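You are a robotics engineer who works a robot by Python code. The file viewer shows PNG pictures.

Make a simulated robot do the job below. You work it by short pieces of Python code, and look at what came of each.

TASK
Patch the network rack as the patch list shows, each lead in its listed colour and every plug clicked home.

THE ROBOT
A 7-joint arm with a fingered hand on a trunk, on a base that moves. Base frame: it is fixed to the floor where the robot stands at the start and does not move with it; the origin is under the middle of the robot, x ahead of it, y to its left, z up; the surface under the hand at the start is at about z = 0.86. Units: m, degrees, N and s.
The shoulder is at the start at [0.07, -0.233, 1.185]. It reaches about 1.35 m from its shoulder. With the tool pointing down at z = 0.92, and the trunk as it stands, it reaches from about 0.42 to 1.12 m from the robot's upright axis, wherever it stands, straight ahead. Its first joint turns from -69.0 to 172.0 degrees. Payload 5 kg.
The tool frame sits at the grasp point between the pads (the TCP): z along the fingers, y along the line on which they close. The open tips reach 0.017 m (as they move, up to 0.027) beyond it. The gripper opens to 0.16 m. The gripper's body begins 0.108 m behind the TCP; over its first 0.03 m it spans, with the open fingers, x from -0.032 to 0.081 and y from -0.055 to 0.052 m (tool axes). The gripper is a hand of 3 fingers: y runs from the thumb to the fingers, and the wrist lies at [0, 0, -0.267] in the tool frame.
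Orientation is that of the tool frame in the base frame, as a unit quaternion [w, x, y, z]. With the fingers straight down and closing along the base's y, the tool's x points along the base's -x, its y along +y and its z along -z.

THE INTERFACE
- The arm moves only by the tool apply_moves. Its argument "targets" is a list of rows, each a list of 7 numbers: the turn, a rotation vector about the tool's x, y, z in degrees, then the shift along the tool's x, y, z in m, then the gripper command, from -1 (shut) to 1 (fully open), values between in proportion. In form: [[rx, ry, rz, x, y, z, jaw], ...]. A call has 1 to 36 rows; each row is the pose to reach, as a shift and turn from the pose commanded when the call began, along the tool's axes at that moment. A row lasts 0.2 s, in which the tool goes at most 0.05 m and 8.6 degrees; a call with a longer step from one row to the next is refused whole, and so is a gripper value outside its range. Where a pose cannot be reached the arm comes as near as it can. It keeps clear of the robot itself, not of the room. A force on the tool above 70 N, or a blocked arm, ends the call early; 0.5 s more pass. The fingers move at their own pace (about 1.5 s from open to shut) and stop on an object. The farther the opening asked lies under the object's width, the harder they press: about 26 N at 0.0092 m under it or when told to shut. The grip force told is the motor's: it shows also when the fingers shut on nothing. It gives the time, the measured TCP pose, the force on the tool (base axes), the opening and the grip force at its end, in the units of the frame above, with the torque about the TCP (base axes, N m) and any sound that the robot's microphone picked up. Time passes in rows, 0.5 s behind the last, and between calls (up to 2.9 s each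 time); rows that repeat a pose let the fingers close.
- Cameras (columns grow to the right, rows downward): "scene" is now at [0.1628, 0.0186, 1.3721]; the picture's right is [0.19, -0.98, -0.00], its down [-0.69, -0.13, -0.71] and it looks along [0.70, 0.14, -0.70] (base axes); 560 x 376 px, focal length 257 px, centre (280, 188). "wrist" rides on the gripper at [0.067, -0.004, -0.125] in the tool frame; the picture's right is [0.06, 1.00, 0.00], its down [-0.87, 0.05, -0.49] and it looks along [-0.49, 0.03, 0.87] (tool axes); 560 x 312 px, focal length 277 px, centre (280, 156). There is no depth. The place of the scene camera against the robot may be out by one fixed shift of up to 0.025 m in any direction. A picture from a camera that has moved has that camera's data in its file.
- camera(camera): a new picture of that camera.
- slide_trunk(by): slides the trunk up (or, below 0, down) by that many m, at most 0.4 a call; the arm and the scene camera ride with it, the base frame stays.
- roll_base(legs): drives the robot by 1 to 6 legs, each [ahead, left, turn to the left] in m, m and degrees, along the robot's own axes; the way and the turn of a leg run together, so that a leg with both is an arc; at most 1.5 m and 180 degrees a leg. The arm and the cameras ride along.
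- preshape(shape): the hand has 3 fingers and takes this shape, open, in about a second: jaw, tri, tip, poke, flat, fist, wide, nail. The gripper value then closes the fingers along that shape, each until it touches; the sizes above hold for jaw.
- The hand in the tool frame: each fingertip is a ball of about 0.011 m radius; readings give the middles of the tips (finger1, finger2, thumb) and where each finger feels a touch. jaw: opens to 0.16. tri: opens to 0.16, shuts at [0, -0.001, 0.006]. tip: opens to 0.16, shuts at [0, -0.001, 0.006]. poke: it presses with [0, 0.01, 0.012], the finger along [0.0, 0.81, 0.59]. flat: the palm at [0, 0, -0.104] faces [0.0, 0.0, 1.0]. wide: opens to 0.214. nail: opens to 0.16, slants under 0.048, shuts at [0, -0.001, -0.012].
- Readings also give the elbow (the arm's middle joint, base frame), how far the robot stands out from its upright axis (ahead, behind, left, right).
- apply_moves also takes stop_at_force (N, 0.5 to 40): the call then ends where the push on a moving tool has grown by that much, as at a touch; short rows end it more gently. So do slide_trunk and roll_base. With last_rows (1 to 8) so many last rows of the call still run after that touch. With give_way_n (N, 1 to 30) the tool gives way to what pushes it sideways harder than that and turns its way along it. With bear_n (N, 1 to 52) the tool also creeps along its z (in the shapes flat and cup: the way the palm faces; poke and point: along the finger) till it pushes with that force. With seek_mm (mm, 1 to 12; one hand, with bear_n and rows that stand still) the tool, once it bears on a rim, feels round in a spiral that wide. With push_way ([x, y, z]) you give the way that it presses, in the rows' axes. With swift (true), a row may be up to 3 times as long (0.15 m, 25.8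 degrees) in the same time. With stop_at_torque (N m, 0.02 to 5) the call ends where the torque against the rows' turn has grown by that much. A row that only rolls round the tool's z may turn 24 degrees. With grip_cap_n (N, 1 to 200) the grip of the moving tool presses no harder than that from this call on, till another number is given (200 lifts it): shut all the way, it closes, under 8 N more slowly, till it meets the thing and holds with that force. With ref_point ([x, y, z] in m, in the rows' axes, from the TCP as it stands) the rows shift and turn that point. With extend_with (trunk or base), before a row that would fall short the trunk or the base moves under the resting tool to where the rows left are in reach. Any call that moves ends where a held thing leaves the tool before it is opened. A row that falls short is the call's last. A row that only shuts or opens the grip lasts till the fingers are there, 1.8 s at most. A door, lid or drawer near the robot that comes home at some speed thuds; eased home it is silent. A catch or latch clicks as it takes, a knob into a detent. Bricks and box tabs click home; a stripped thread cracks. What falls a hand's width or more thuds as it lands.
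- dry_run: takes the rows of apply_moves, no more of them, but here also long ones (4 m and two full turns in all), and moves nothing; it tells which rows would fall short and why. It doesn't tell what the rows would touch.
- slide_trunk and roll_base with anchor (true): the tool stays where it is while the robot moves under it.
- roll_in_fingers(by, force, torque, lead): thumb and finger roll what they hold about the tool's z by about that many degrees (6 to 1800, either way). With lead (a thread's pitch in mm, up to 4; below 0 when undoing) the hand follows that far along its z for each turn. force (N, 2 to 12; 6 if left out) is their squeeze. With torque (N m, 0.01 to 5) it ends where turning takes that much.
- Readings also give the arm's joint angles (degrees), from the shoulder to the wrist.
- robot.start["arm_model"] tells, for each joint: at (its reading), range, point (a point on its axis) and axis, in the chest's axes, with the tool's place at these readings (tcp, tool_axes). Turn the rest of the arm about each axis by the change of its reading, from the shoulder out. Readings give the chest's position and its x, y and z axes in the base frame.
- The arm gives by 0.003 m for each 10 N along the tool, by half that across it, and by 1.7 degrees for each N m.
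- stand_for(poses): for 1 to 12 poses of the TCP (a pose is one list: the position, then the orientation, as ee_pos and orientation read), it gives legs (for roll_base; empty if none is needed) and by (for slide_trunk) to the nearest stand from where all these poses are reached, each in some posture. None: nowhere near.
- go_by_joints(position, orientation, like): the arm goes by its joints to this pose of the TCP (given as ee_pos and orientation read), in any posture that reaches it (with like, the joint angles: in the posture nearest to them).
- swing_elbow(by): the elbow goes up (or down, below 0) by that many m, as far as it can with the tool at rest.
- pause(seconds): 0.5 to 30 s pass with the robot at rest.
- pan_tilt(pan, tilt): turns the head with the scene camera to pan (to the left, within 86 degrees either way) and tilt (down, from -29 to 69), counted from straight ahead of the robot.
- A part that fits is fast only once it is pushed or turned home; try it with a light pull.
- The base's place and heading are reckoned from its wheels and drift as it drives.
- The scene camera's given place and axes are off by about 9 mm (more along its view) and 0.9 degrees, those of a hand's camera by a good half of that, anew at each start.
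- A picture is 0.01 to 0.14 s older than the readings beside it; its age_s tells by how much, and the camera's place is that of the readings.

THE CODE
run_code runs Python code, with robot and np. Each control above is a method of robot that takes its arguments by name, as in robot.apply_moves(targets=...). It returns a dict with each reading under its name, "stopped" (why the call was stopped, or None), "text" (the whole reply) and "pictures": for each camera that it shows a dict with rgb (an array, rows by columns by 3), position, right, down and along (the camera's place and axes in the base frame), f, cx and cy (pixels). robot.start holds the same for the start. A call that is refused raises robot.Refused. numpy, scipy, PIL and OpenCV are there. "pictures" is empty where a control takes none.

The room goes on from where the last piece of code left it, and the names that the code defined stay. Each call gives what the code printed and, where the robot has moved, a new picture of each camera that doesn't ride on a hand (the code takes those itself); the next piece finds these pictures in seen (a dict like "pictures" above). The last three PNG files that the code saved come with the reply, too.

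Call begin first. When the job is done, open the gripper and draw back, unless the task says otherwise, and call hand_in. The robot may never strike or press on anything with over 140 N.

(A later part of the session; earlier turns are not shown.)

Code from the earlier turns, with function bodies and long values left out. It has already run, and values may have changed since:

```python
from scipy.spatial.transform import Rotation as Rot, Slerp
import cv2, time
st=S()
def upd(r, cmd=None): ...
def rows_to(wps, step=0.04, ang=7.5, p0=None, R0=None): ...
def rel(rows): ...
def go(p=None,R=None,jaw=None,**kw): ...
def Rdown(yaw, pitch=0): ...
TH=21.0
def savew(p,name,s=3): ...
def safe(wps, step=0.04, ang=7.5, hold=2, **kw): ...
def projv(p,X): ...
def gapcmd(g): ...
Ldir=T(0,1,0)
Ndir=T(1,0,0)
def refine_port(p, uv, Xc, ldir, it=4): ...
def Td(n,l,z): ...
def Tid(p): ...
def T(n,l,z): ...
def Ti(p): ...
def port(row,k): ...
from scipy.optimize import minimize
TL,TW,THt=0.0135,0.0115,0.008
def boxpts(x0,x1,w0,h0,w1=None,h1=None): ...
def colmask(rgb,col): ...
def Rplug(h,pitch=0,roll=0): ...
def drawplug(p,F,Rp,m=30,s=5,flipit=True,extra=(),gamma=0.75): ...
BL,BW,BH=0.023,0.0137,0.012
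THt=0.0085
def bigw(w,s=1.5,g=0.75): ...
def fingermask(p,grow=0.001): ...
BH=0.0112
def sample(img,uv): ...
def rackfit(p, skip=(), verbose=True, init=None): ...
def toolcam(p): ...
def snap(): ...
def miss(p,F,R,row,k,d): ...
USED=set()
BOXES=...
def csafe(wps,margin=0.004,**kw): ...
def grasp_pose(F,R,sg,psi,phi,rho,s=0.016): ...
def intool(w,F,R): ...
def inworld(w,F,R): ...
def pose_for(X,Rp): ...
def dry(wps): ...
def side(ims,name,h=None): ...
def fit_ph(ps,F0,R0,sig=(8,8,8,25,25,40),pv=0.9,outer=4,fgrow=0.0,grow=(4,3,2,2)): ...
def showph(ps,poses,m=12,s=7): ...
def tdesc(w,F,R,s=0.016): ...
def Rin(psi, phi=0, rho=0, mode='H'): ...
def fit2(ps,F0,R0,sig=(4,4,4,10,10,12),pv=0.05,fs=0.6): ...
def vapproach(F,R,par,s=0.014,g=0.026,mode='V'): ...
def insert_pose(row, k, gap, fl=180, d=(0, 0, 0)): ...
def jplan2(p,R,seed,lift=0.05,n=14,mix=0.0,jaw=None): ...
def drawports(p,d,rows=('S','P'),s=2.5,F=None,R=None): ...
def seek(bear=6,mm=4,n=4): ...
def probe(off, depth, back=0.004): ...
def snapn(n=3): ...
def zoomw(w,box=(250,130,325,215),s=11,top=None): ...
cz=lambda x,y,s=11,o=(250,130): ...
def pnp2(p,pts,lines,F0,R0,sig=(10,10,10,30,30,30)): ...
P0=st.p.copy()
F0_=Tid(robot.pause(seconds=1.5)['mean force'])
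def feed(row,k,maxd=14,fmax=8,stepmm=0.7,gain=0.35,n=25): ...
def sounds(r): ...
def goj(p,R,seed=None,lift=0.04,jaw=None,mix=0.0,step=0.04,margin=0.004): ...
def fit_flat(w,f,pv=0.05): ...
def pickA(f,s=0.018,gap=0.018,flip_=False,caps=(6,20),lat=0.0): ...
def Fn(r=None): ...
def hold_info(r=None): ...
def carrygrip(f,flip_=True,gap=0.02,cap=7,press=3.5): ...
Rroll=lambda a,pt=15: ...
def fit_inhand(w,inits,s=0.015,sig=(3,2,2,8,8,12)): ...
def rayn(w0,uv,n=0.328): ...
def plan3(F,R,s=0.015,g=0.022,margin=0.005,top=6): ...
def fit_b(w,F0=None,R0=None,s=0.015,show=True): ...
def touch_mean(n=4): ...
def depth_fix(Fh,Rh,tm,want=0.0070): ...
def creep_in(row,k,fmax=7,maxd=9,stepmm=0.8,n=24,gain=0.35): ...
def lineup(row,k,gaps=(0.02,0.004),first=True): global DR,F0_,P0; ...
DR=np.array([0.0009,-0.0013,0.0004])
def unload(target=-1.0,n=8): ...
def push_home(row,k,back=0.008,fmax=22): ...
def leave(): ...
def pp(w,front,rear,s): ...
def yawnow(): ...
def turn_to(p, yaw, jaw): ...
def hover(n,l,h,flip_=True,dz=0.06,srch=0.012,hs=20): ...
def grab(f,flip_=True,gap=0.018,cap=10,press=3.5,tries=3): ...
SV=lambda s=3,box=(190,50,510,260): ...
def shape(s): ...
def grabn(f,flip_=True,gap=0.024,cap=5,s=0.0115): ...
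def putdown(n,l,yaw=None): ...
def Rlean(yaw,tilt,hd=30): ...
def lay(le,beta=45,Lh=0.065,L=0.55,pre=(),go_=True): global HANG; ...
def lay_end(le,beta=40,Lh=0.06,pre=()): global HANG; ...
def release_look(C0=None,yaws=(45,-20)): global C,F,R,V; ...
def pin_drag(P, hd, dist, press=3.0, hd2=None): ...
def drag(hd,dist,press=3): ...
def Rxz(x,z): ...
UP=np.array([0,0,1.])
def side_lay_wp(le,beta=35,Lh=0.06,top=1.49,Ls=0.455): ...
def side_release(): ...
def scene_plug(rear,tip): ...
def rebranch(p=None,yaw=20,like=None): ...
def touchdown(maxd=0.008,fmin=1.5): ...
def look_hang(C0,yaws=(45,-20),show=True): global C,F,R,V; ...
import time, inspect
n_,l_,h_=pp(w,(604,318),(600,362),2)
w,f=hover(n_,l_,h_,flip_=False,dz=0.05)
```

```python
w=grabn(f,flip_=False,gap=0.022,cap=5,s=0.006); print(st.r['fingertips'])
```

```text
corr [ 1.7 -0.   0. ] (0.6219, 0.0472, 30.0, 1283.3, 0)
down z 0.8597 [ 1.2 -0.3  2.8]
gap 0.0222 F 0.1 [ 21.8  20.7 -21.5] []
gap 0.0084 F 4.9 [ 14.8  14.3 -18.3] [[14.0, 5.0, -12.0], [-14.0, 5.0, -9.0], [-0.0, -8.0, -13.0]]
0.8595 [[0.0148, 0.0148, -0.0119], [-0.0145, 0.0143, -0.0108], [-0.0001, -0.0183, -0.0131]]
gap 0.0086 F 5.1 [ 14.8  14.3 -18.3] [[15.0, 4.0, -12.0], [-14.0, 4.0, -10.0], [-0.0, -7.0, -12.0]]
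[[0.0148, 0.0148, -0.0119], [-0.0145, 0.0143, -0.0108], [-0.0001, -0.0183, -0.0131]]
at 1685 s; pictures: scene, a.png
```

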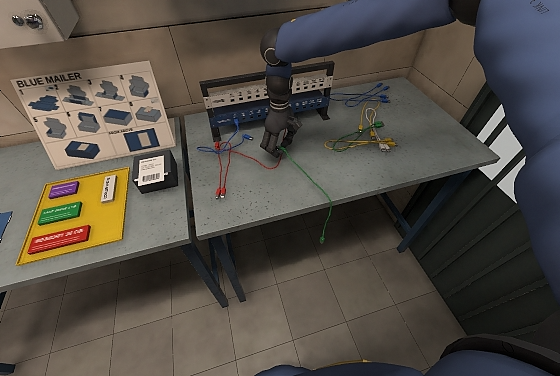

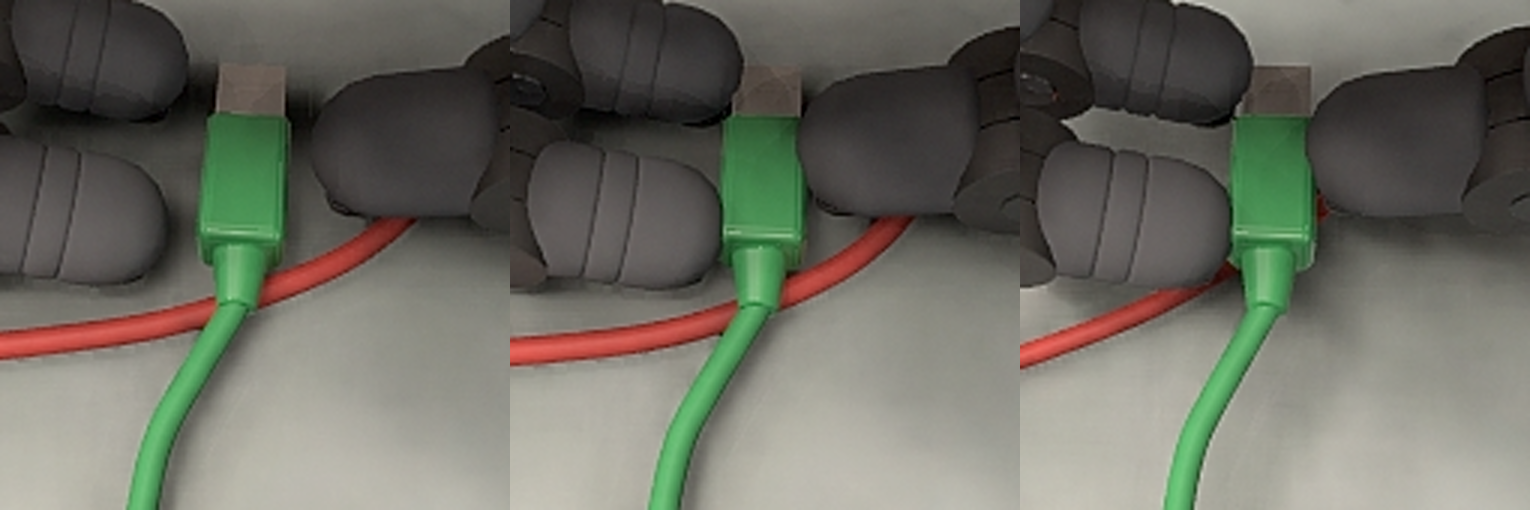

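```python
go(jaw=-1,hold=2,grip_cap_n=8)
upd(robot.slide_trunk(by=0.08,anchor=True),(st.p,st.R))
wp=[(T(0.63,0.03,1.0),Rdown(TH+25),-1),(T(0.58,0.0,1.25),Rdown(TH+10),-1),(T(0.52,0.08,1.44),Rdown(TH-20),-1),(T(0.48,0.15,1.46),Rdown(TH-40),-1)]
print(dry(wp)); safe(wp,step=0.025,hold=6); hold_info(); side([SV()],'a.png')
```

```text
every row is in reach
fingertips at the last pose, as now bent (base frame): [[0.358, 0.296, 1.471], [0.387, 0.286, 1.47], [0.362, 0.261, 1.472]]
gap 0.0083 F 7.7 [ 14.8  14.3 -18.3] [[14.0, 7.0, -12.0], [-15.0, 5.0, -10.0], [0.0, -8.0, -12.0]]
at 1698 s; pictures: scene, a.png
```

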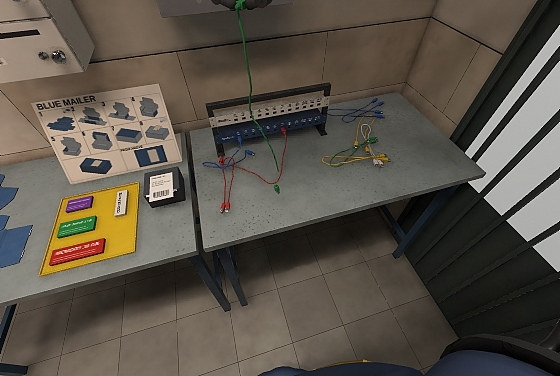

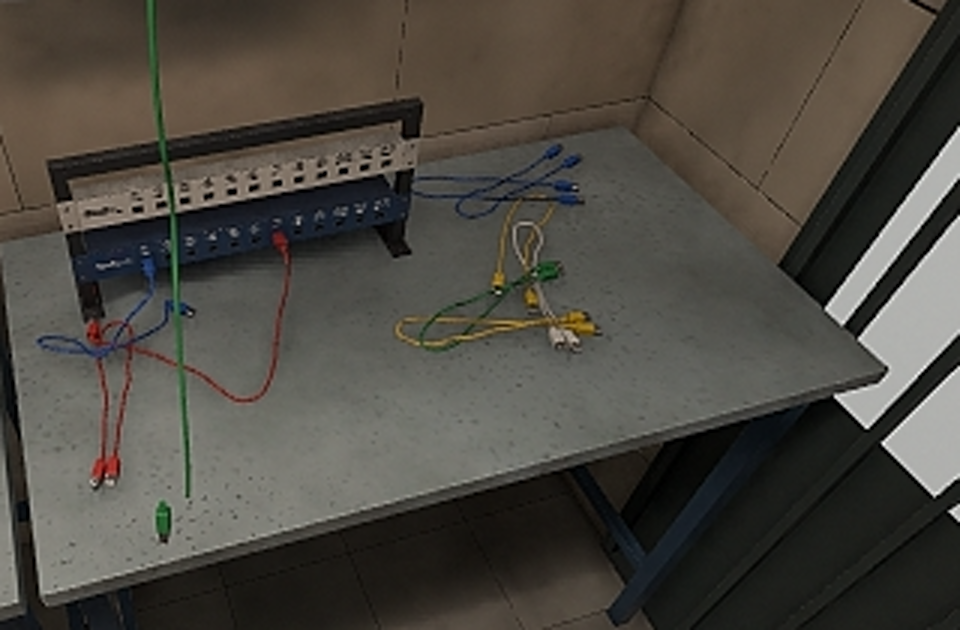

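```python
robot.pause(seconds=6)
wp=[(T(0.47,0.15,1.39),Rdown(TH-60),-1),(T(0.47,0.10,1.33),Rdown(TH-70),-1),(T(0.47,-0.06,1.17),Rdown(TH-60),-1),(T(0.53,-0.12,1.06),Rdown(TH-20),-1),(T(0.67,-0.10,0.93),Rdown(TH),-1)]
print(dry(wp)); safe(wp[:2],step=0.015); a=SV(2); safe(wp[2:],step=0.02); putdown(0.69,-0.10,0); side([a,SV(2)],'a.png')
```

```text
every row is in reach
fingertips at the last pose, as now bent (base frame): [[0.615, 0.12, 0.941], [0.643, 0.131, 0.94], [0.64, 0.095, 0.942]]
at 1727 s; pictures: scene, a.png
```

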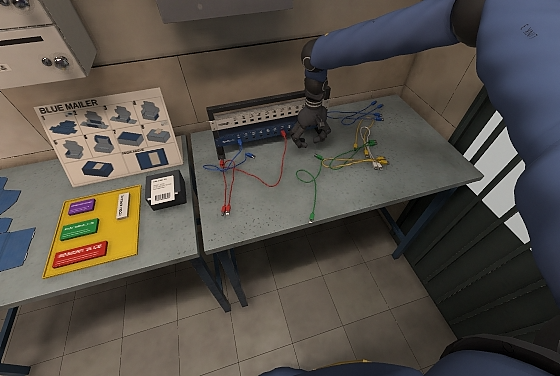

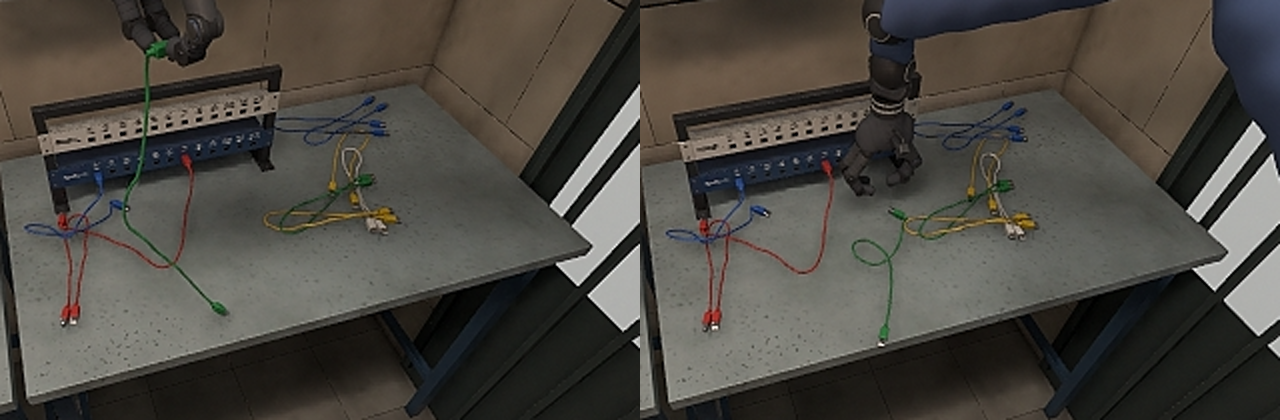

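```python
safe(turn_to(T(0.58,-0.12,1.02),20,gapcmd(0.06)),hold=3); w=snap(); side([bigw(w,2)],'a.png')
```

```text
at 1728 s; pictures: scene, a.png
```

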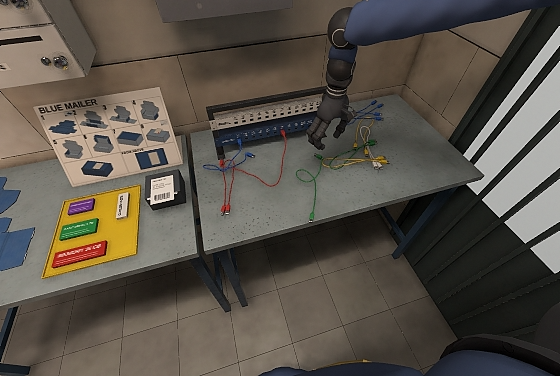

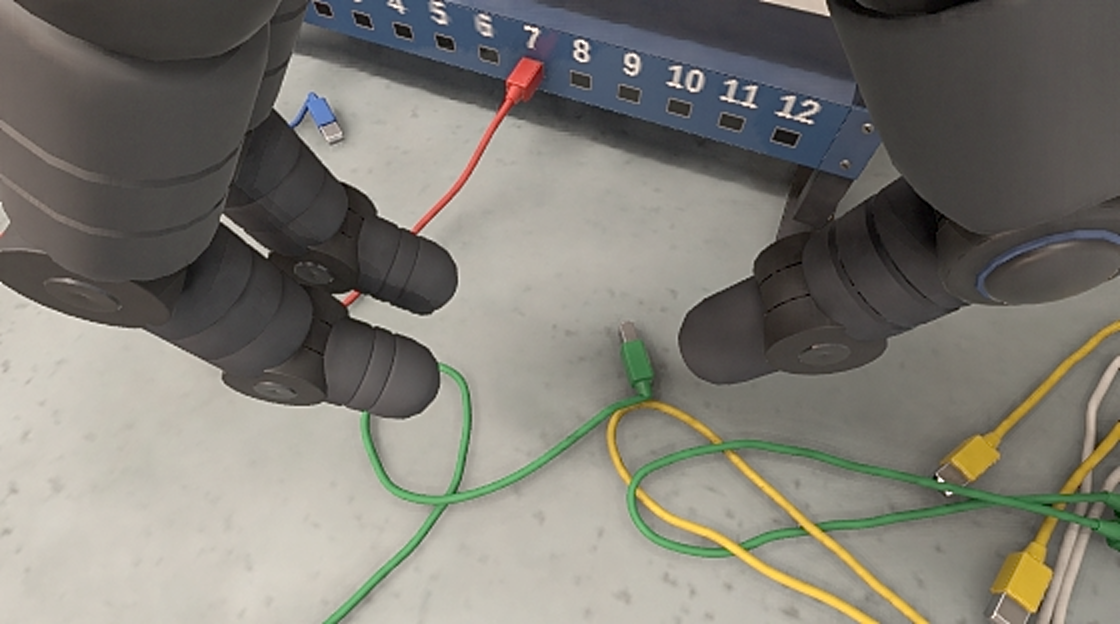

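```python
n_,l_,h_=pp(w,(632,341),(642,381),2); print(n_,l_,h_)
w,f=hover(n_,l_,h_,flip_=False,dz=0.05); print(f); side([bigw(w,2)],'a.png')
```

```text
0.6615 -0.128 32.1
flat (0.6579, -0.128, 35.8, 811.5, 0) side (0.6572, -0.1287, 35.5, 862.5, 90)
(0.6572, -0.1287, 35.5, 862.5, 90)
at 1730 s; pictures: scene, a.png
```

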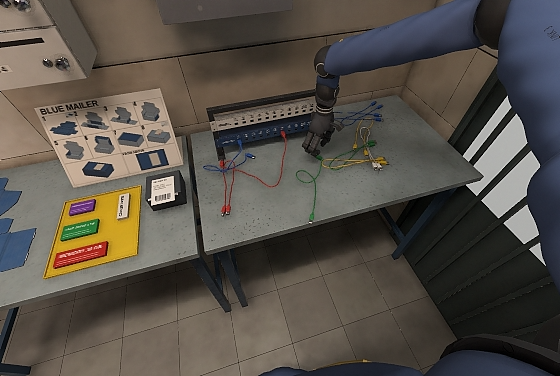

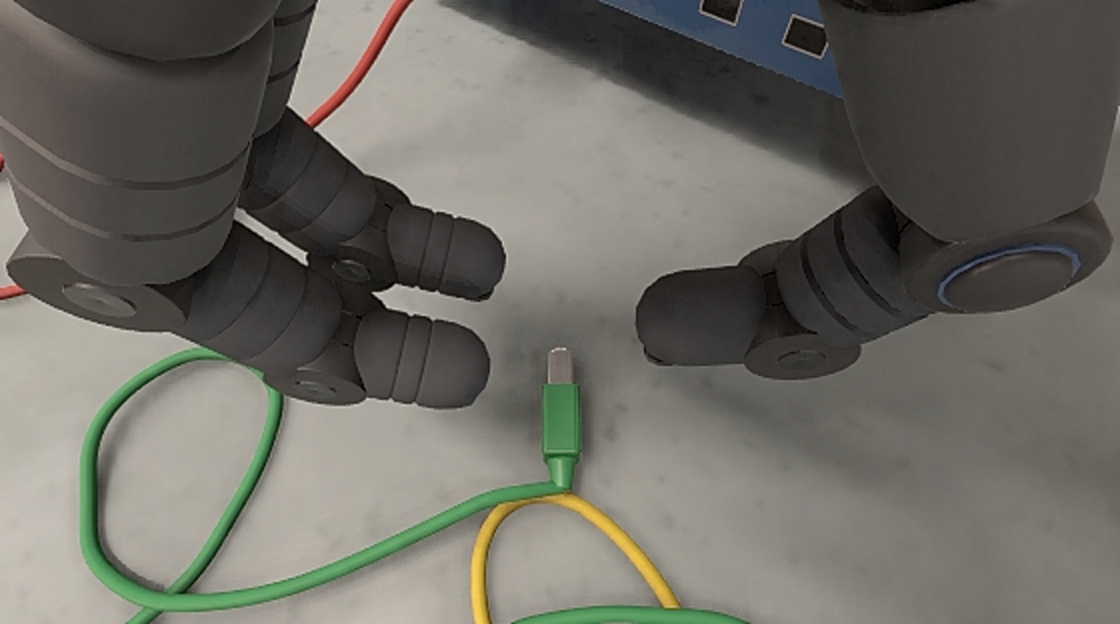

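```python
go(st.p+[0,0,0.06]); safe(turn_to(T(0.43,-0.02,0.97),120,gapcmd(0.06)),hold=3); w=snap(); side([bigw(w,2)],'a.png'); print(st.r['joint angles'])
```

```text
[100.3, 48.3, -123.4, 116.6, -64.0, -5.4, -53.7]
at 1735 s; pictures: scene, a.png
```

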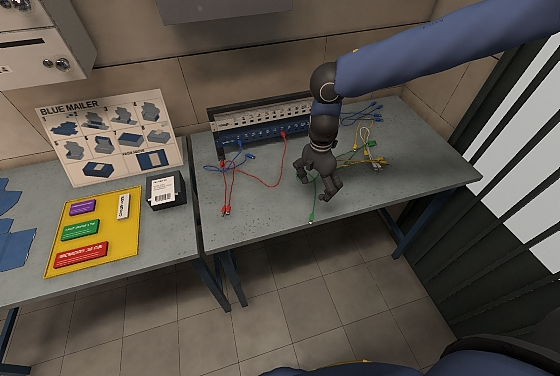

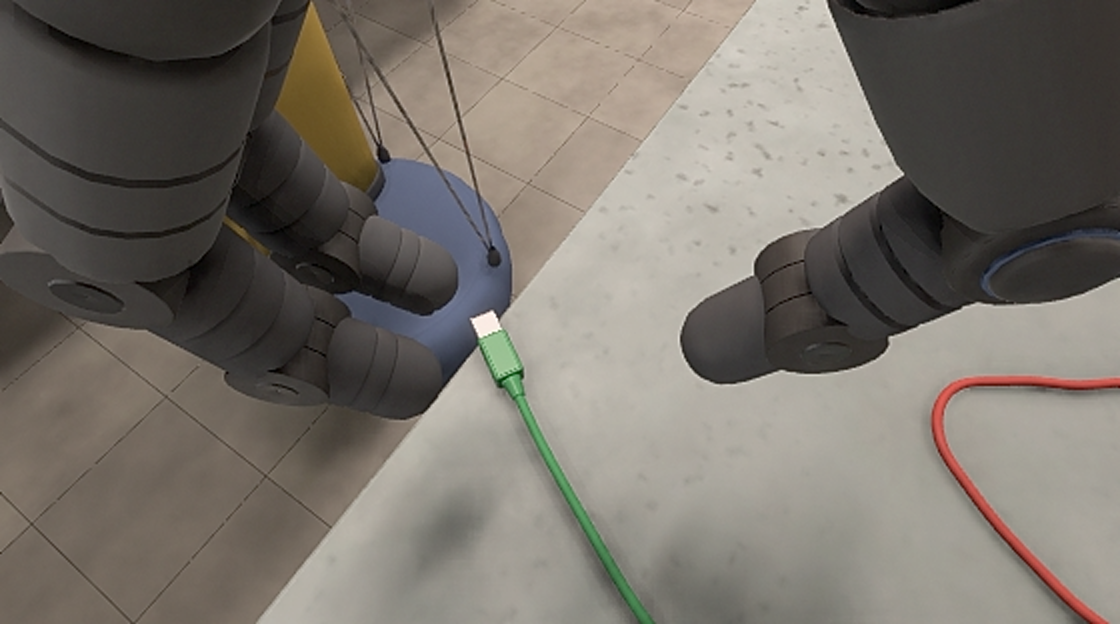

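```python
n_,l_,h_=pp(w,(491,333),(509,371),2); print(n_,l_,h_)
w,f=hover(n_,l_,h_,flip_=False,dz=0.05); print(f)
w=grabn(f,flip_=False,gap=0.022,cap=5,s=0.0185); print(st.r['fingertips'], st.r['joint angles'])
```

```text
0.3682 0.008 148.8
flat (0.371, 0.0046, 148.3, 842.3, 0) side (0.3718, 0.0043, 148.0, 757.4, 90)
(0.371, 0.0046, 148.3, 842.3, 0)
corr [ 0.1 -2.3  0. ] (0.3699, 0.005, 148.5, 1043.8, 0)
down z 0.8594 [-0.7  0.3  5.5]
gap 0.0218 F 0.1 [ 22.3  20.9 -22.7] [[18.0, 18.0, -1.0], [-10.0, 15.0, -1.0], [0.0, -23.0, -1.0]]
gap 0.0078 F 5.2 [ 10.6  14.4 -17.7] [[14.0, 5.0, -8.0], [-15.0, 8.0, -8.0], [0.0, -10.0, -10.0]]
0.8585 [[0.0152, 0.0106, -0.0124], [-0.0155, 0.0144, -0.0128], [-0.0003, -0.0177, -0.0129]]
gap 0.007 F 5.2 [ 11.3  14.4 -17.7] [[12.0, 3.0, -9.0], [-15.0, 6.0, -12.0], [-0.0, -8.0, -13.0]]
[[0.015, 0.0113, -0.0119], [-0.0155, 0.0144, -0.0128], [-0.0003, -0.0177, -0.0129]] [91.7, 47.8, -123.3, 116.6, -60.3, -12.8, -82.1]
at 1750 s; pictures: scene, a.png
```

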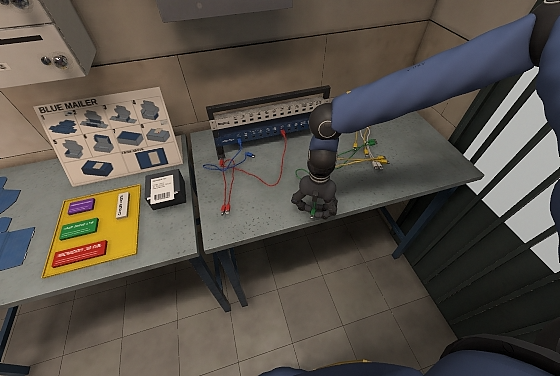

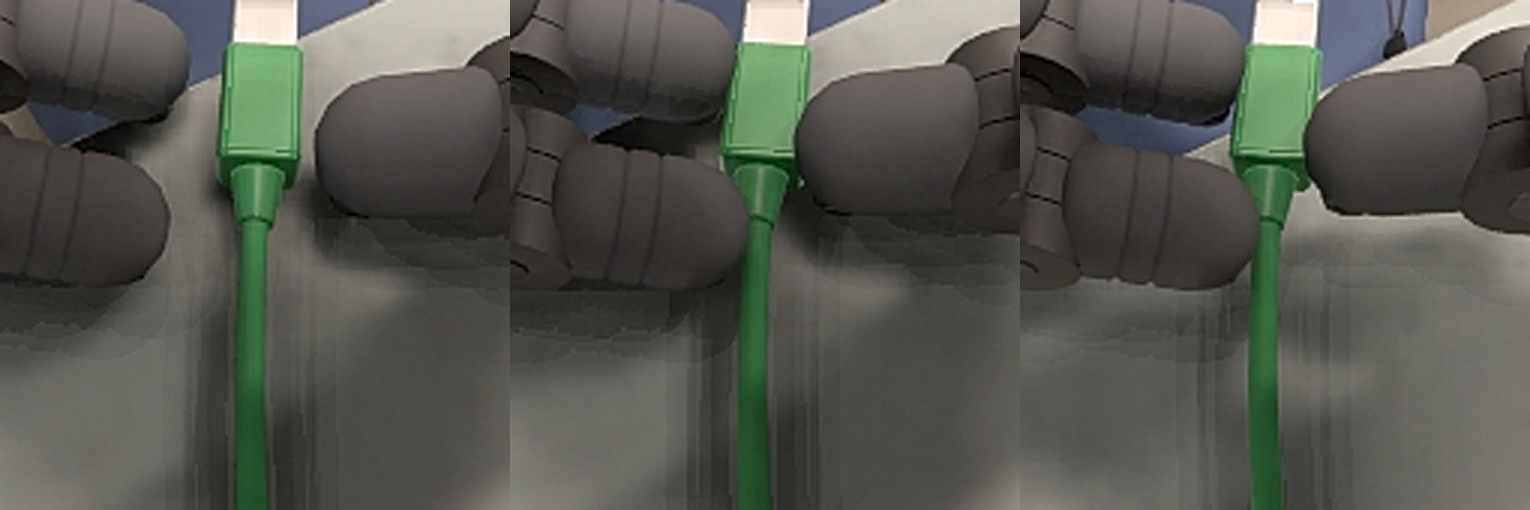

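```python
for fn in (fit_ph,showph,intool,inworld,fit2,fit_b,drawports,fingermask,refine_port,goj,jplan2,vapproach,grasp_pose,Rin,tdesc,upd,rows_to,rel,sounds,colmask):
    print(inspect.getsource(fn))
print(BOXES)
```

```text
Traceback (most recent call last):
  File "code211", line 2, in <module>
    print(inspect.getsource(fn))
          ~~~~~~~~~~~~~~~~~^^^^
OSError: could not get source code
at 1750 s; pictures: none, as the robot has not moved
```

```python
Fnom=np.array([-0.0185,-0.0016,-0.0066]); Rnom=Rot.from_matrix([[-1,0,0],[0,1,0],[0,0,-1]])
w=snapn(2); F,R=inworld(w,Fnom,Rnom)
out=fit_ph([w],F,R,sig=(2,2,1.5,4,4,6)); print(len(out),out[2:])
Fh,Rh=intool(w,out[0],out[1]); print((Fh*1000).round(1),(Rnom.inv()*Rh).as_euler('ZYX',degrees=True).round(1))
side([drawplug(w,F,R,m=14,s=7),drawplug(w,out[0],out[1],m=14,s=7)],'a.png')
```

```text
5 (np.float64(916.6845535272814), array([ 5.3241,  1.2981, -2.6493, -2.1406, -0.0546, -1.9127, -0.5999, -2.5596]), [(array([0.3168, 0.1043, 0.8837]), Rotation.from_matrix(array([[-0.9736, -0.2284, -0.0041],
                            [ 0.2284, -0.9729, -0.0351],
                            [ 0.0041, -0.0351,  0.9994]])))])
[-23.8  -0.7  -3.9] [-2.1  0.1 -1.9]
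at 1750 s; pictures: a.png
```

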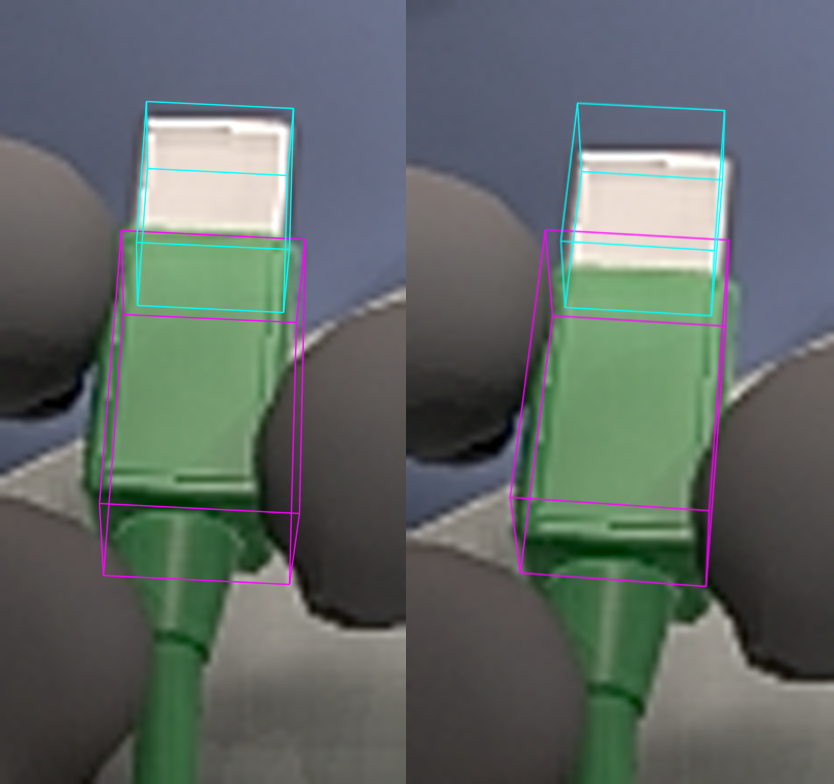

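```python
print(TW,THt)
TLV=0.012
def mksegs(L):
    return [(np.linspace(np.array(a)/1000,np.array(b)/1000,n),wt) for a,b,n,wt in L]
tw,th=TW*500,THt*500
SEG_TOP=mksegs([((1.5,tw,th),(11,tw,th),9,1),((1.5,-tw,th),(11,-tw,th),9,1),((12,-4.5,th),(12,4.5,th),9,0.7),((-0.3,-4.5,5.3),(-0.3,4.5,5.3),9,1),
  ((-22.7,-5,5.3),(-22.7,5,5.3),9,0.7),((-21,6.7,4.9),(-1.5,6.7,4.9),14,1),((-21,-6.7,4.9),(-1.5,-6.7,4.9),14,1)])
def efit(p,F0,R0,segs,sig,grid,c0=(-0.008,0,0),fg=0.0003,pw=0.06,ntop=4):
    # F0,R0 in the tool frame; sig: mm,mm,mm,yaw,pitch,roll
    q=toolcam(p); img=cv2.GaussianBlur(np.sqrt(p['rgb'].astype('f4')+2),(0,0),0.6); fm=fingermask(p,fg); c0=np.array(c0); sig=np.array(sig,float)
    P=np.concatenate([s[0] for s in segs]); Tn=np.concatenate([np.tile((s[0][-1]-s[0][0])/np.linalg.norm(s[0][-1]-s[0][0]),(len(s[0]),1)) for s in segs])
    ids=np.concatenate([[i]*len(s[0]) for i,s in enumerate(segs)]); A=(ids[None]==np.arange(len(segs))[:,None]).astype(float); W=np.array([s[1] for s in segs])
    fmf=cv2.GaussianBlur(fm.astype('f4'),(0,0),0.8)[...,None]
    def pose(v):
        R=R0*Rot.from_euler('ZYX',[v[3],-v[4],v[5]],degrees=True); return F0+R0.apply(c0+v[:3]/1000)-R.apply(c0),R
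    def cost(v):
        F,R=pose(v); M_=R.as_matrix(); X=F+P@M_.T; uv=projv(q,X); t=projv(q,X+0.001*Tn@M_.T)-uv; nr=np.c_[-t[:,1],t[:,0]]; nr/=np.linalg.norm(nr,axis=1)[:,None]
        d=sample(img,uv+0.8*nr)-sample(img,uv-0.8*nr); vis=1-sample(fmf,uv)[:,0]
        nv=A@vis; m=np.linalg.norm(A@(d*vis[:,None]),axis=1)/(nv+1)
        return -(W*np.sqrt(m+0.05)*np.minimum(1,nv/5)).sum()+pw*((v/sig)**2).sum()
    import itertools
    c=sorted((cost(np.array(v,float)),v) for v in itertools.product(*grid))[:ntop]; best=None
    for _,v in c:
        v=np.array(v,float); s=minimize(cost,v,method='Nelder-Mead',options=dict(initial_simplex=v+np.vstack([np.zeros(6),np.diag(np.minimum(sig*0.5,[.5,.5,.5,2,2,2]))]),xatol=0.03,fatol=1e-3,maxfev=500))
        if best is None or s.fun<best.fun: best=s
    return (*pose(best.x),-best.fun,best.x)
def drawsegs(p,F,R,segs,box=(240,100,330,200),s=7,ports=(),d=(0,0,0),top=None):
    q=toolcam(p); im=np.ascontiguousarray(zoomw(p,box,s,top)); px=lambda uv:(int(round(((560-uv[0])-box[0])*s)),int(round(((312-uv[1])-box[1])*s)))
    for P,_ in segs:
        for a in projv(q,F+R.apply(P)): cv2.circle(im,px(a),1,(255,0,255),-1)
    for rk in ports:
        X=port(*rk)+Td(*d); uv=projv(p,np.array([X+Ldir*a*0.00625+[0,0,b*0.00435] for a,b in((1,1),(1,-1),(-1,-1),(-1,1))]))
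        cv2.polylines(im,[np.array([px(a) for a in uv])],True,(255,255,0),1,cv2.LINE_AA)
    return im
def fit_top(w,F0,R0,wide=True):
    ar=np.arange; g=[ar(-2,2.1,1),ar(-2,2.1,0.66),[0],ar(-6,6.1,3),[0],[0]] if wide else [[-0.7,0,0.7],[-0.7,0,0.7],[0],[-2,0,2],[0],[0]]
    F,R,sc,v=efit(w,F0,R0,SEG_TOP,(2,2,0.5,5,2,2),g); print('top fit %.2f'%sc,(F*1000).round(1),(Rnom.inv()*R).as_euler('ZYX',degrees=True).round(1)*[1,-1,1]); return F,R
t0=time.time(); Fh,Rh=fit_top(w,Fnom,Rnom); print(time.time()-t0); a=drawsegs(w,Fh,Rh,SEG_TOP)
go(jaw=-1,hold=3,grip_cap_n=10); hold_info()
p,Rt=insert_pose('P',10,0.03,fl=0); print(Ti(p))
wp=[(T(0.42,0.0,0.91),st.R,-1)]; safe(wp,step=0.02); safe(turn_to(T(0.60,-0.05,0.96),0,-1),step=0.02); csafe([(p,Rt,-1)],step=0.02,hold=3); hold_info()
w=snapn(2); F2,R2=fit_top(w,Fh,Rh); d,O=rackfit(w,skip=USED); side([a,drawsegs(w,F2,R2,SEG_TOP)],'a.png'); side([bigw(w,2)],'b.png')
```

```text
0.0115 0.0085
top fit 13.78 [-19.2  -1.2  -6.2] [-3.  -2.  -1.5]
0.8355789184570312
gap 0.006 F 10.2 [  9.6  14.  -17.8] [[13.0, 1.0, -9.0], [-15.0, 5.0, -12.0], [-1.0, -8.0, -12.0]]
[ 0.7195 -0.1045  1.0055]
gap 0.006 F 9.5 [  9.6  14.  -17.8] [[12.0, 2.0, -8.0], [-15.0, 5.0, -12.0], [-1.0, -9.0, -11.0]]
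top fit 9.04 [-19.2  -1.4  -6.7] [-3.7  0.1 -2.5]
rack shift mm [ 1.04 -1.12  1.18] n 4 P9 P10 P11 S2  rms 0.14
at 1761 s; pictures: scene, a.png, b.png
```

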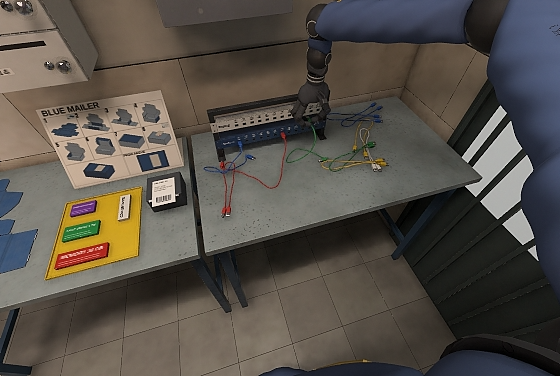

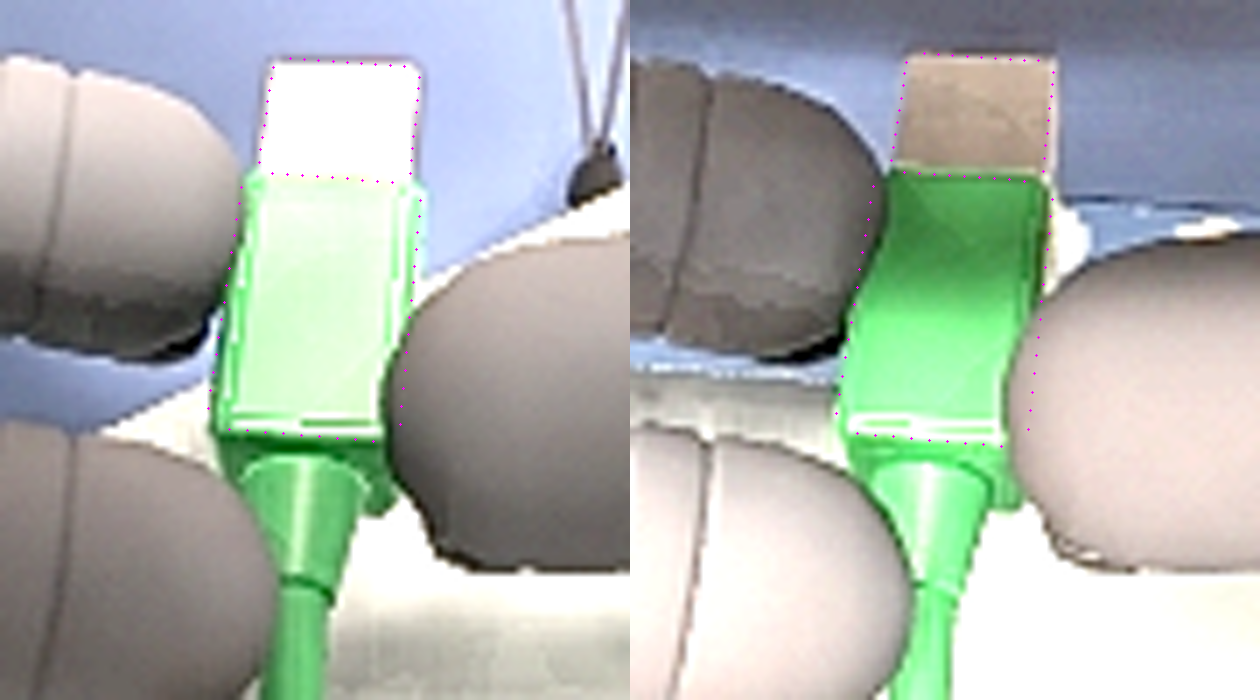

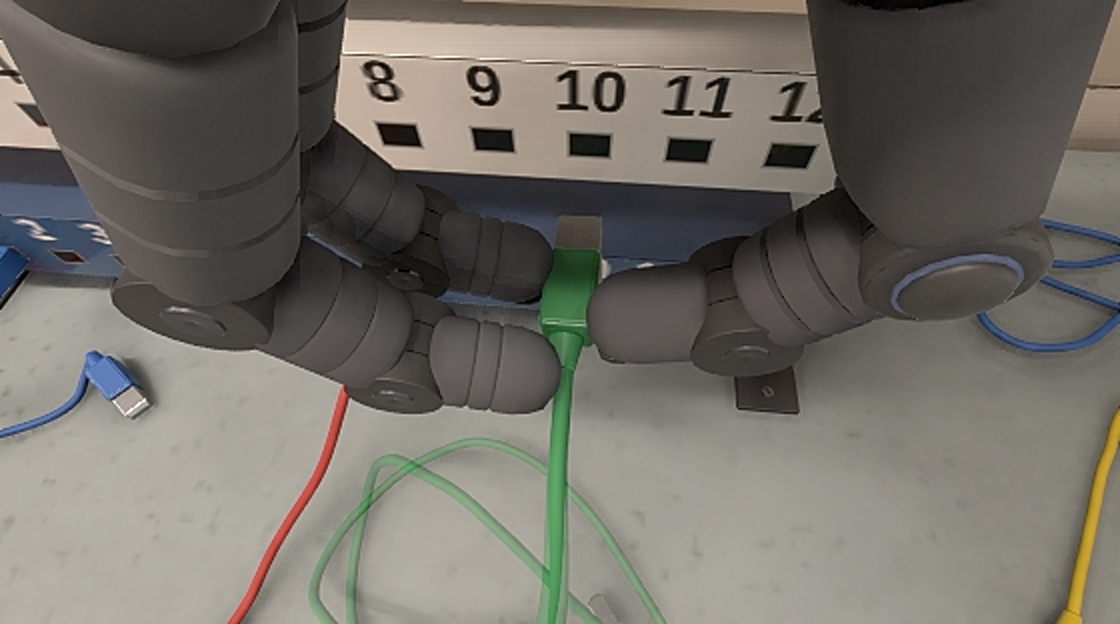

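```python
Fh,Rh=F2,R2
def lineupA(row,k,gaps=(0.012,0.004,0.004),pitch=3,fitf=None):
    global P0,F0_,DR,Fh,Rh
    d=np.zeros(3); X=port(row,k); Rp=Rplug(0,pitch,0)
    p,Rt=pose_for(X-Ndir*gaps[0]-Rp.apply([TL,0,0]),Rp); go(p,Rt,step=0.01,hold=3,stop_at_force=5)
    for g in gaps[1:]:
        w=snapn(2); d2,O_=rackfit(w,skip=USED,init=d); Fh,Rh=fit_top(w,Fh,Rh,False)
        if d2 is not None and np.abs(d2-d).max()<0.005: d=d2
        e,ang=miss(w,Fh,Rh,row,k,d); print('miss',(e*1000).round(1),ang.round(1))
        go(st.p+Td(e[0]-g,e[1],e[2]),step=0.005,hold=3,stop_at_force=4)
    DR=d; P0=st.p.copy(); F0_=Tid(robot.pause(seconds=1.0)['mean force']); return w
w=lineupA('P',10); w=snapn(2); a=drawsegs(w,Fh,Rh,SEG_TOP,box=(240,80,330,180),ports=[('P',9),('P',10),('P',11)],d=DR,top=230)
print(miss(w,Fh,Rh,'P',10,rackfit(w,skip=USED,init=DR)[0]),F0_)
m,f=creep_in('P',10,fmax=7,maxd=8); w=snapn(2); F2,R2=fit_top(w,Fh,Rh,False); hold_info()
side([a,drawsegs(w,F2,R2,SEG_TOP,box=(240,80,330,180),top=230)],'a.png')
```

```text
rack shift mm [ 0.73 -0.98  0.97] n 2 P10 S2  rms 0.12
top fit 9.30 [-19.2  -1.4  -6.7] [-3.9  0.3 -3.1]
miss [14.5 -0.3 -1.6] [-0.4  3.6 -0.8]
rack shift mm [-0.71 -3.55  2.84] n 2 S2 S3  rms 0.02
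top fit 10.30 [-19.3  -1.5  -6.9] [-4.   1.1 -3.7]
miss [ 3.3 -0.5  0.8] [-0.6  4.4 -1.4]
rack shift mm [-0.93 -4.36  3.17] n 2 S2 S3  rms 0.05
(array([ 0.0034, -0.0018,  0.0011]), array([-0.6046,  4.4035, -1.3664])) [-0.1764  0.099  -0.21  ]
[-3.9  0.7 -0.9] [ 0.1 -0.   0.2] 
[-1.7  1.2 -2. ] [ 0.1  0.  -0. ] 
[-0.5 -0.2 -1.8] [ 0.1 -0.3  0.1] 
[-0.4 -0.3 -1.7] [ 0.3  0.2 -0.3] 
[ 0.3  0.5 -1.1] [ 0.1 -0.3 -0.1] 
[ 0.2  0.7 -0.3] [ 0.3 -0.1  0.2] 
[ 1.5 -0.2 -1. ] [-1.1  0.2  0.1] 
[ 1.8 -0.1 -1. ] [-2.3  0.3 -0.2] 
[ 2.1 -0.2 -1.2] [-5.4  0.3  0.1] 
[ 2.1 -0.1 -1.3] [-5.8  0.7  0.1] 
[ 3.   1.6 -1.7] [-8.7  1.1 -0.2] 
top fit 11.22 [-18.5  -1.4  -7.2] [-3.9  3.1 -4.3]
gap 0.0059 F 9.9 [  9.6  14.  -17.8] [[13.0, 3.0, -7.0], [-15.0, 5.0, -12.0], [-2.0, -8.0, -10.0]]
at 1776 s; pictures: scene, a.png
```

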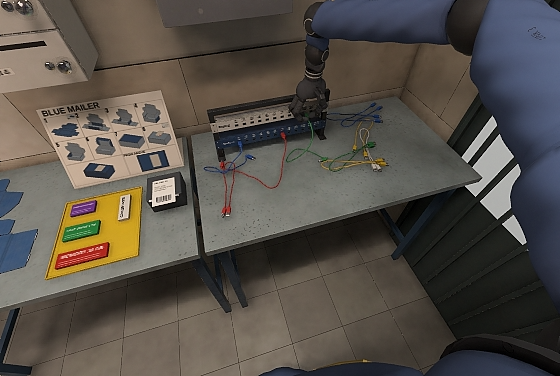

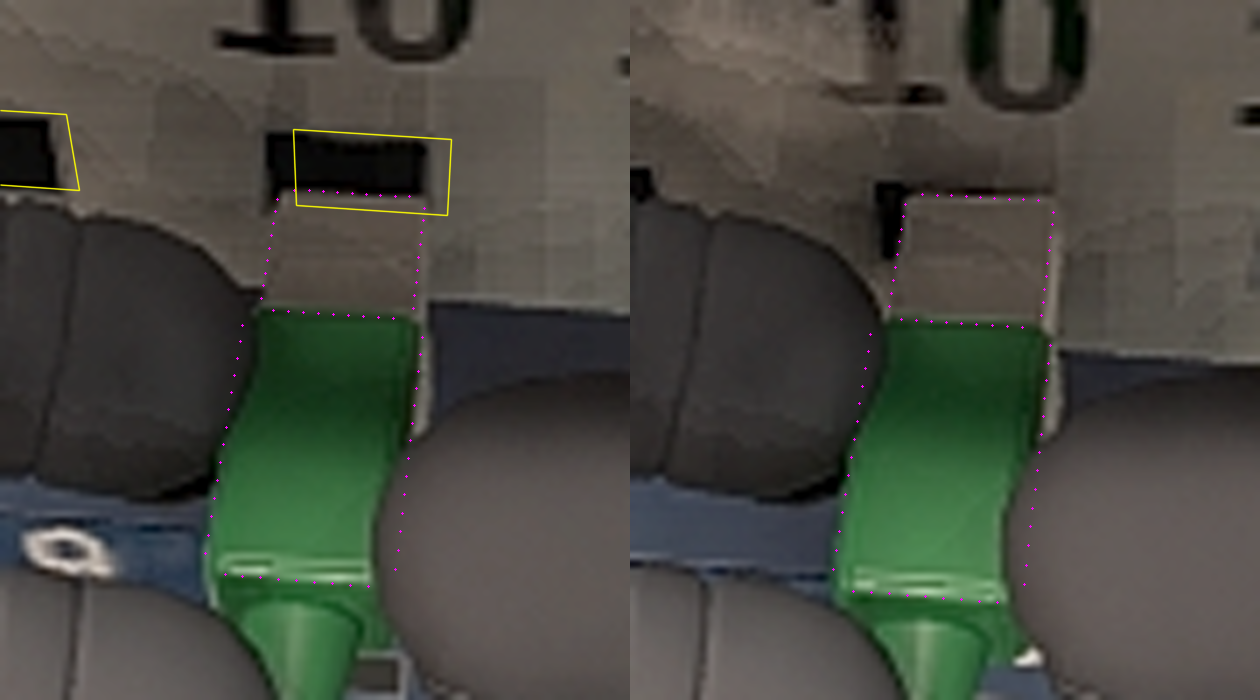

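```python
def plugmask(w,F,R,grow=3):
    Fw,Rw=inworld(w,F,R); m=np.zeros((312,560),'u1')
    for M_ in(boxpts(-BL-0.012,0,BW,BH),boxpts(0,TLV,TW,THt)):
        cv2.fillConvexPoly(m,cv2.convexHull(np.round(projv(w,Fw+Rw.apply(M_))).astype('i4')),1)
    return cv2.dilate(m,np.ones((2*grow+1,)*2,'u1'))>0
def portfit(w,row,k,d0=(0,0,0),plug=None,span=3,srch=3,sig=(1.5,4,3),verbose=False):
    occ=fingermask(w,0.0012)
    if plug is not None: occ=occ|plugmask(w,*plug,grow=2)
    occ=cv2.GaussianBlur(occ.astype('f4'),(0,0),0.8)[...,None]
    img=cv2.GaussianBlur(np.log(w['rgb'].astype('f4').mean(2)+12),(0,0),0.6)[...,None]; P=[];O=[];W=[]
    for j in range(max(1,k-span),min(12,k+span)+1):
        if (row,j) in USED or (row,j) in HELD: continue
        X=port(row,j); wt=1/(1+0.35*abs(j-k))
        for s in(-1,1):
            for t in np.linspace(-0.003,0.003,7): P.append(X+Ldir*s*0.00625+UP*t); O.append(Ldir*s); W.append(wt)
            for t in np.linspace(-0.005,0.005,7): P.append(X+UP*s*0.00435+Ldir*t); O.append(UP*s); W.append(wt)
    P=np.array(P);O=np.array(O);W=np.array(W); d0=np.array(d0)*1000; Tn=np.cross(O,Ndir)
    uv=projv(w,P+Td(*d0/1000)); t=projv(w,P+Td(*d0/1000)+Tn*0.001)-uv; nr=np.c_[-t[:,1],t[:,0]]; nr/=np.linalg.norm(nr,axis=1)[:,None]
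    nr*=np.sign(((projv(w,P+Td(*d0/1000)+O*0.001)-uv)*nr).sum(1))[:,None]
    ok=(uv[:,0]>8)&(uv[:,0]<551)&(uv[:,1]>8)&(uv[:,1]<303)&((P-w['position'])@w['along']>0.04); P,nr,W=P[ok],nr[ok],W[ok]
    def sc(v):
        uv=np.clip(projv(w,P+Td(*v/1000)),2,[557,309]); g=(sample(img,uv+0.8*nr)-sample(img,uv-0.8*nr))[:,0]; vis=(1-sample(occ,uv)[:,0])*W
        return (g*vis).sum()/(vis.sum()+3),vis.sum()
    cost=lambda v:-sc(v)[0]+0.01*(((v-d0)/sig)**2).sum()
    g=np.arange(-srch,srch+.1,0.5); v=min(((cost(d0+[0,a,b]),a,b) for a in g for b in g)); v=d0+[0,v[1],v[2]]
    s=minimize(cost,v,method='Nelder-Mead',options=dict(initial_simplex=v+np.vstack([np.zeros(3),np.eye(3)*0.4]),xatol=0.02,fatol=1e-4))
    if verbose: print('ports',s.x.round(2),np.round(sc(s.x),2))
    return s.x/1000,sc(s.x)
HELD=set()
go(st.p-Ndir*0.011,hold=3); w=snapn(2); Fh,Rh=fit_top(w,Fh,Rh,False)
d,q_=portfit(w,'P',10,(0.001,-0.001,0.001),(Fh,Rh),verbose=True); print(miss(w,Fh,Rh,'P',10,d))
for sp in(1,2): portfit(w,'P',10,(0.001,-0.001,0.001),(Fh,Rh),span=sp,verbose=True)
side([drawsegs(w,Fh,Rh,SEG_TOP,box=(160,70,410,190),s=6,ports=[('P',j) for j in range(7,13)],d=d,top=230)],'a.png')
```

```text
top fit 9.58 [-19.   -1.7  -7.2] [-5.   3.6 -4.2]
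ports [ 1.46 -0.47  1.06] [ 0.88 23.89]
(array([ 0.0071,  0.0019, -0.0015]), array([-1.6595,  6.8676, -1.7078]))
ports [ 1.46 -0.47  1.06] [ 0.88 23.89]
ports [ 1.46 -0.47  1.06] [ 0.88 23.89]
at 1778 s; pictures: scene, a.png
```

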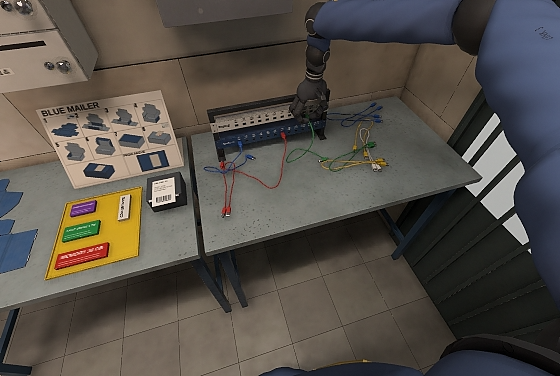

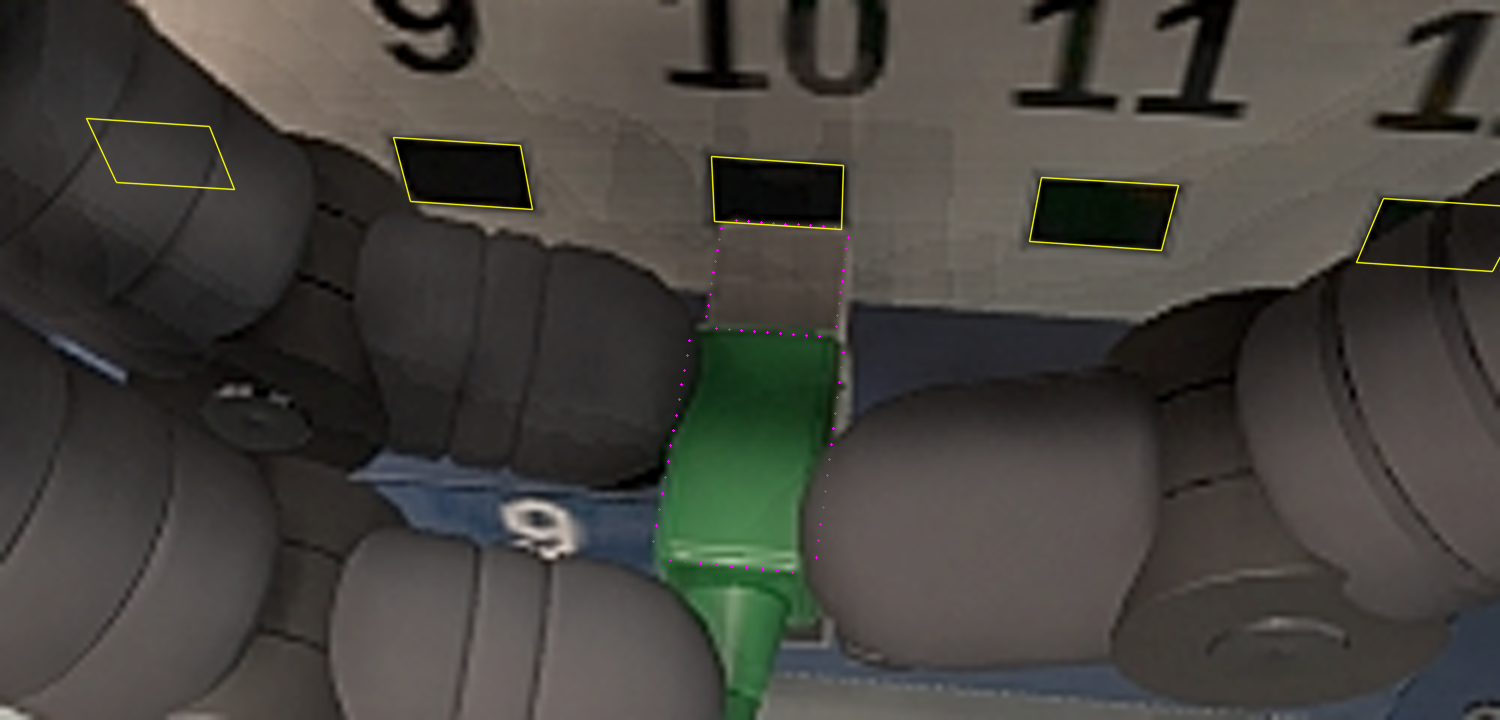

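```python
def fitA(w,wide=False,verbose=False):
    global Fh,Rh
    yaw=(Rnom.inv()*Rh).as_euler('ZYX',degrees=True)[0]; F0=np.array([Fh[0],Fh[1],ZA]); R0=Rnom*Rot.from_euler('z',yaw,degrees=True)
    ar=np.arange; g=[ar(-2,2.1,1),ar(-2,2.1,0.66),[0],ar(-6,6.1,3),[0],[0]] if wide else [[-0.8,0,0.8],[-0.6,0,0.6],[0],[-2,0,2],[0],[0]]
    Fh,Rh,sc,v=efit(w,F0,R0,SEG_TOP,(2,2,0.4,5,2,1.5),g,ntop=3 if wide else 2)
    if verbose: print('top fit %.2f'%sc,(Fh*1000).round(1),(Rnom.inv()*Rh).as_euler('ZYX',degrees=True).round(1)*[1,-1,1])
    return sc
ZA=-0.0066
def look(row,k,fitf=None,n=1,srch=1.5):
    global DR
    w=snapn(n) if n>1 else snap()
    if fitf: fitf(w)
    d,q_=portfit(w,row,k,DR,(Fh,Rh),srch=srch)
    if q_[0]>0.3 and q_[1]>4: DR=d
    else: print('weak port fit',np.round(q_,2))
    e,ang=miss(w,Fh,Rh,row,k,DR); return w,e*1000,ang
def servo_in(row,k,fitf,maxd=7,fmax=8,n=30,zoff=0,loff=0,lat=0.35):
    log=[]; res='n'
    w,e,ang=look(row,k,fitf); f=Fn()-F0_; wait=0
    for i in range(n):
        el,ez=e[1]+loff,e[2]+zoff; gap=e[0]
        if gap>-1.5 and f[0]>-1.5 and abs(f[1])<1.2:
            ok=abs(el)<lat and abs(ez)<0.7
            dn=min(gap-1.5,6) if gap>2.5 else (1.2 if ok or wait>3 else 0); wait=0 if dn else wait+1
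            mv=[dn,el*0.9 if abs(el)>0.15 else 0,ez*0.8 if abs(ez)>0.3 else 0]
        else:
            sd=np.clip(np.where(abs(f[1:])>0.7,f[1:],0)*0.3,-0.8,0.8); mv=[1.2 if np.linalg.norm(f[1:])<2.5 else 0.4,*sd]
        r=go(st.p+Td(*np.array(mv)/1000),hold=2); f=Fn()-F0_; w,e,ang=look(row,k,fitf if i%3==2 else None)
        log.append('%.1f(%.1f,%.1f)F%s%s'%(-e[0],e[1],e[2],np.round(f,1).tolist(),sounds(r) or ''))
        if any('snap' in s_ for s_ in sounds(r)): res='snap'; break
        if -e[0]>maxd: res='deep'; break
        if f[0]<-fmax: res='force'; break
    print(' '.join(log),res); return w,e,f,res
DR=d; Fh=np.array([-0.0192,-0.0014,ZA]); fitA(w,True,True)
w,e,f,res=servo_in('P',10,fitA,maxd=8); fitA(w,False,True); hold_info()
side([drawsegs(w,Fh,Rh,SEG_TOP,box=(200,70,380,190),s=6,ports=[('P',j) for j in range(7,13)],d=DR,top=230)],'a.png')
```

```text
top fit 9.29 [-19.4  -1.4  -6.8] [-4.7  3.6 -0.9]
weak port fit [0.33 3.64]
weak port fit [0.1  3.31]
weak port fit [0.12 5.13]
weak port fit [0.24 3.55]
weak port fit [0.28 2.89]
weak port fit [0.27 2.9 ]
-2.0(1.5,-0.7)F[0.2, 0.5, -0.4] -1.3(-1.0,1.7)F[0.0, 0.0, 0.0] -2.0(-0.7,0.4)F[0.1, -0.3, -0.1] -1.4(0.5,0.2)F[-0.0, 0.2, 0.2] -1.5(0.5,0.1)F[0.3, 0.1, -0.1] -1.4(-0.8,-0.3)F[0.1, -0.0, 0.4] -1.6(0.3,-0.8)F[0.1, 0.0, 0.2] -1.7(0.5,-0.9)F[-0.0, -0.2, -0.4] -2.0(0.3,-0.2)F[0.3, 0.3, -0.1] -0.2(0.3,0.0)F[-0.0, 0.3, -0.2] 0.3(0.4,0.1)F[0.2, -0.1, -0.2] 0.3(0.5,0.0)F[0.4, -0.4, -0.1] 1.9(-1.2,1.5)F[0.3, -0.0, -0.2] 2.2(-0.9,0.2)F[-0.4, -0.3, -0.1] 2.0(0.0,0.5)F[-3.2, -0.1, -1.3] 3.7(-1.0,2.0)F[-2.7, -0.6, -0.8] 3.8(-1.0,2.1)F[-5.2, -0.5, -0.8] 3.6(-0.7,2.7)F[-7.8, -0.3, -0.8] 5.0(-1.2,2.3)F[-8.7, -0.9, 0.3] force
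top fit 8.93 [-18.1  -2.   -6.1] [-5.4 -2.5 -0.7]
gap 0.0053 F 9.8 [  9.6  13.  -17.8] [[11.0, 2.0, -5.0], [-14.0, 5.0, -12.0], [-1.0, -7.0, -13.0]]
at 1796 s; pictures: scene, a.png
```

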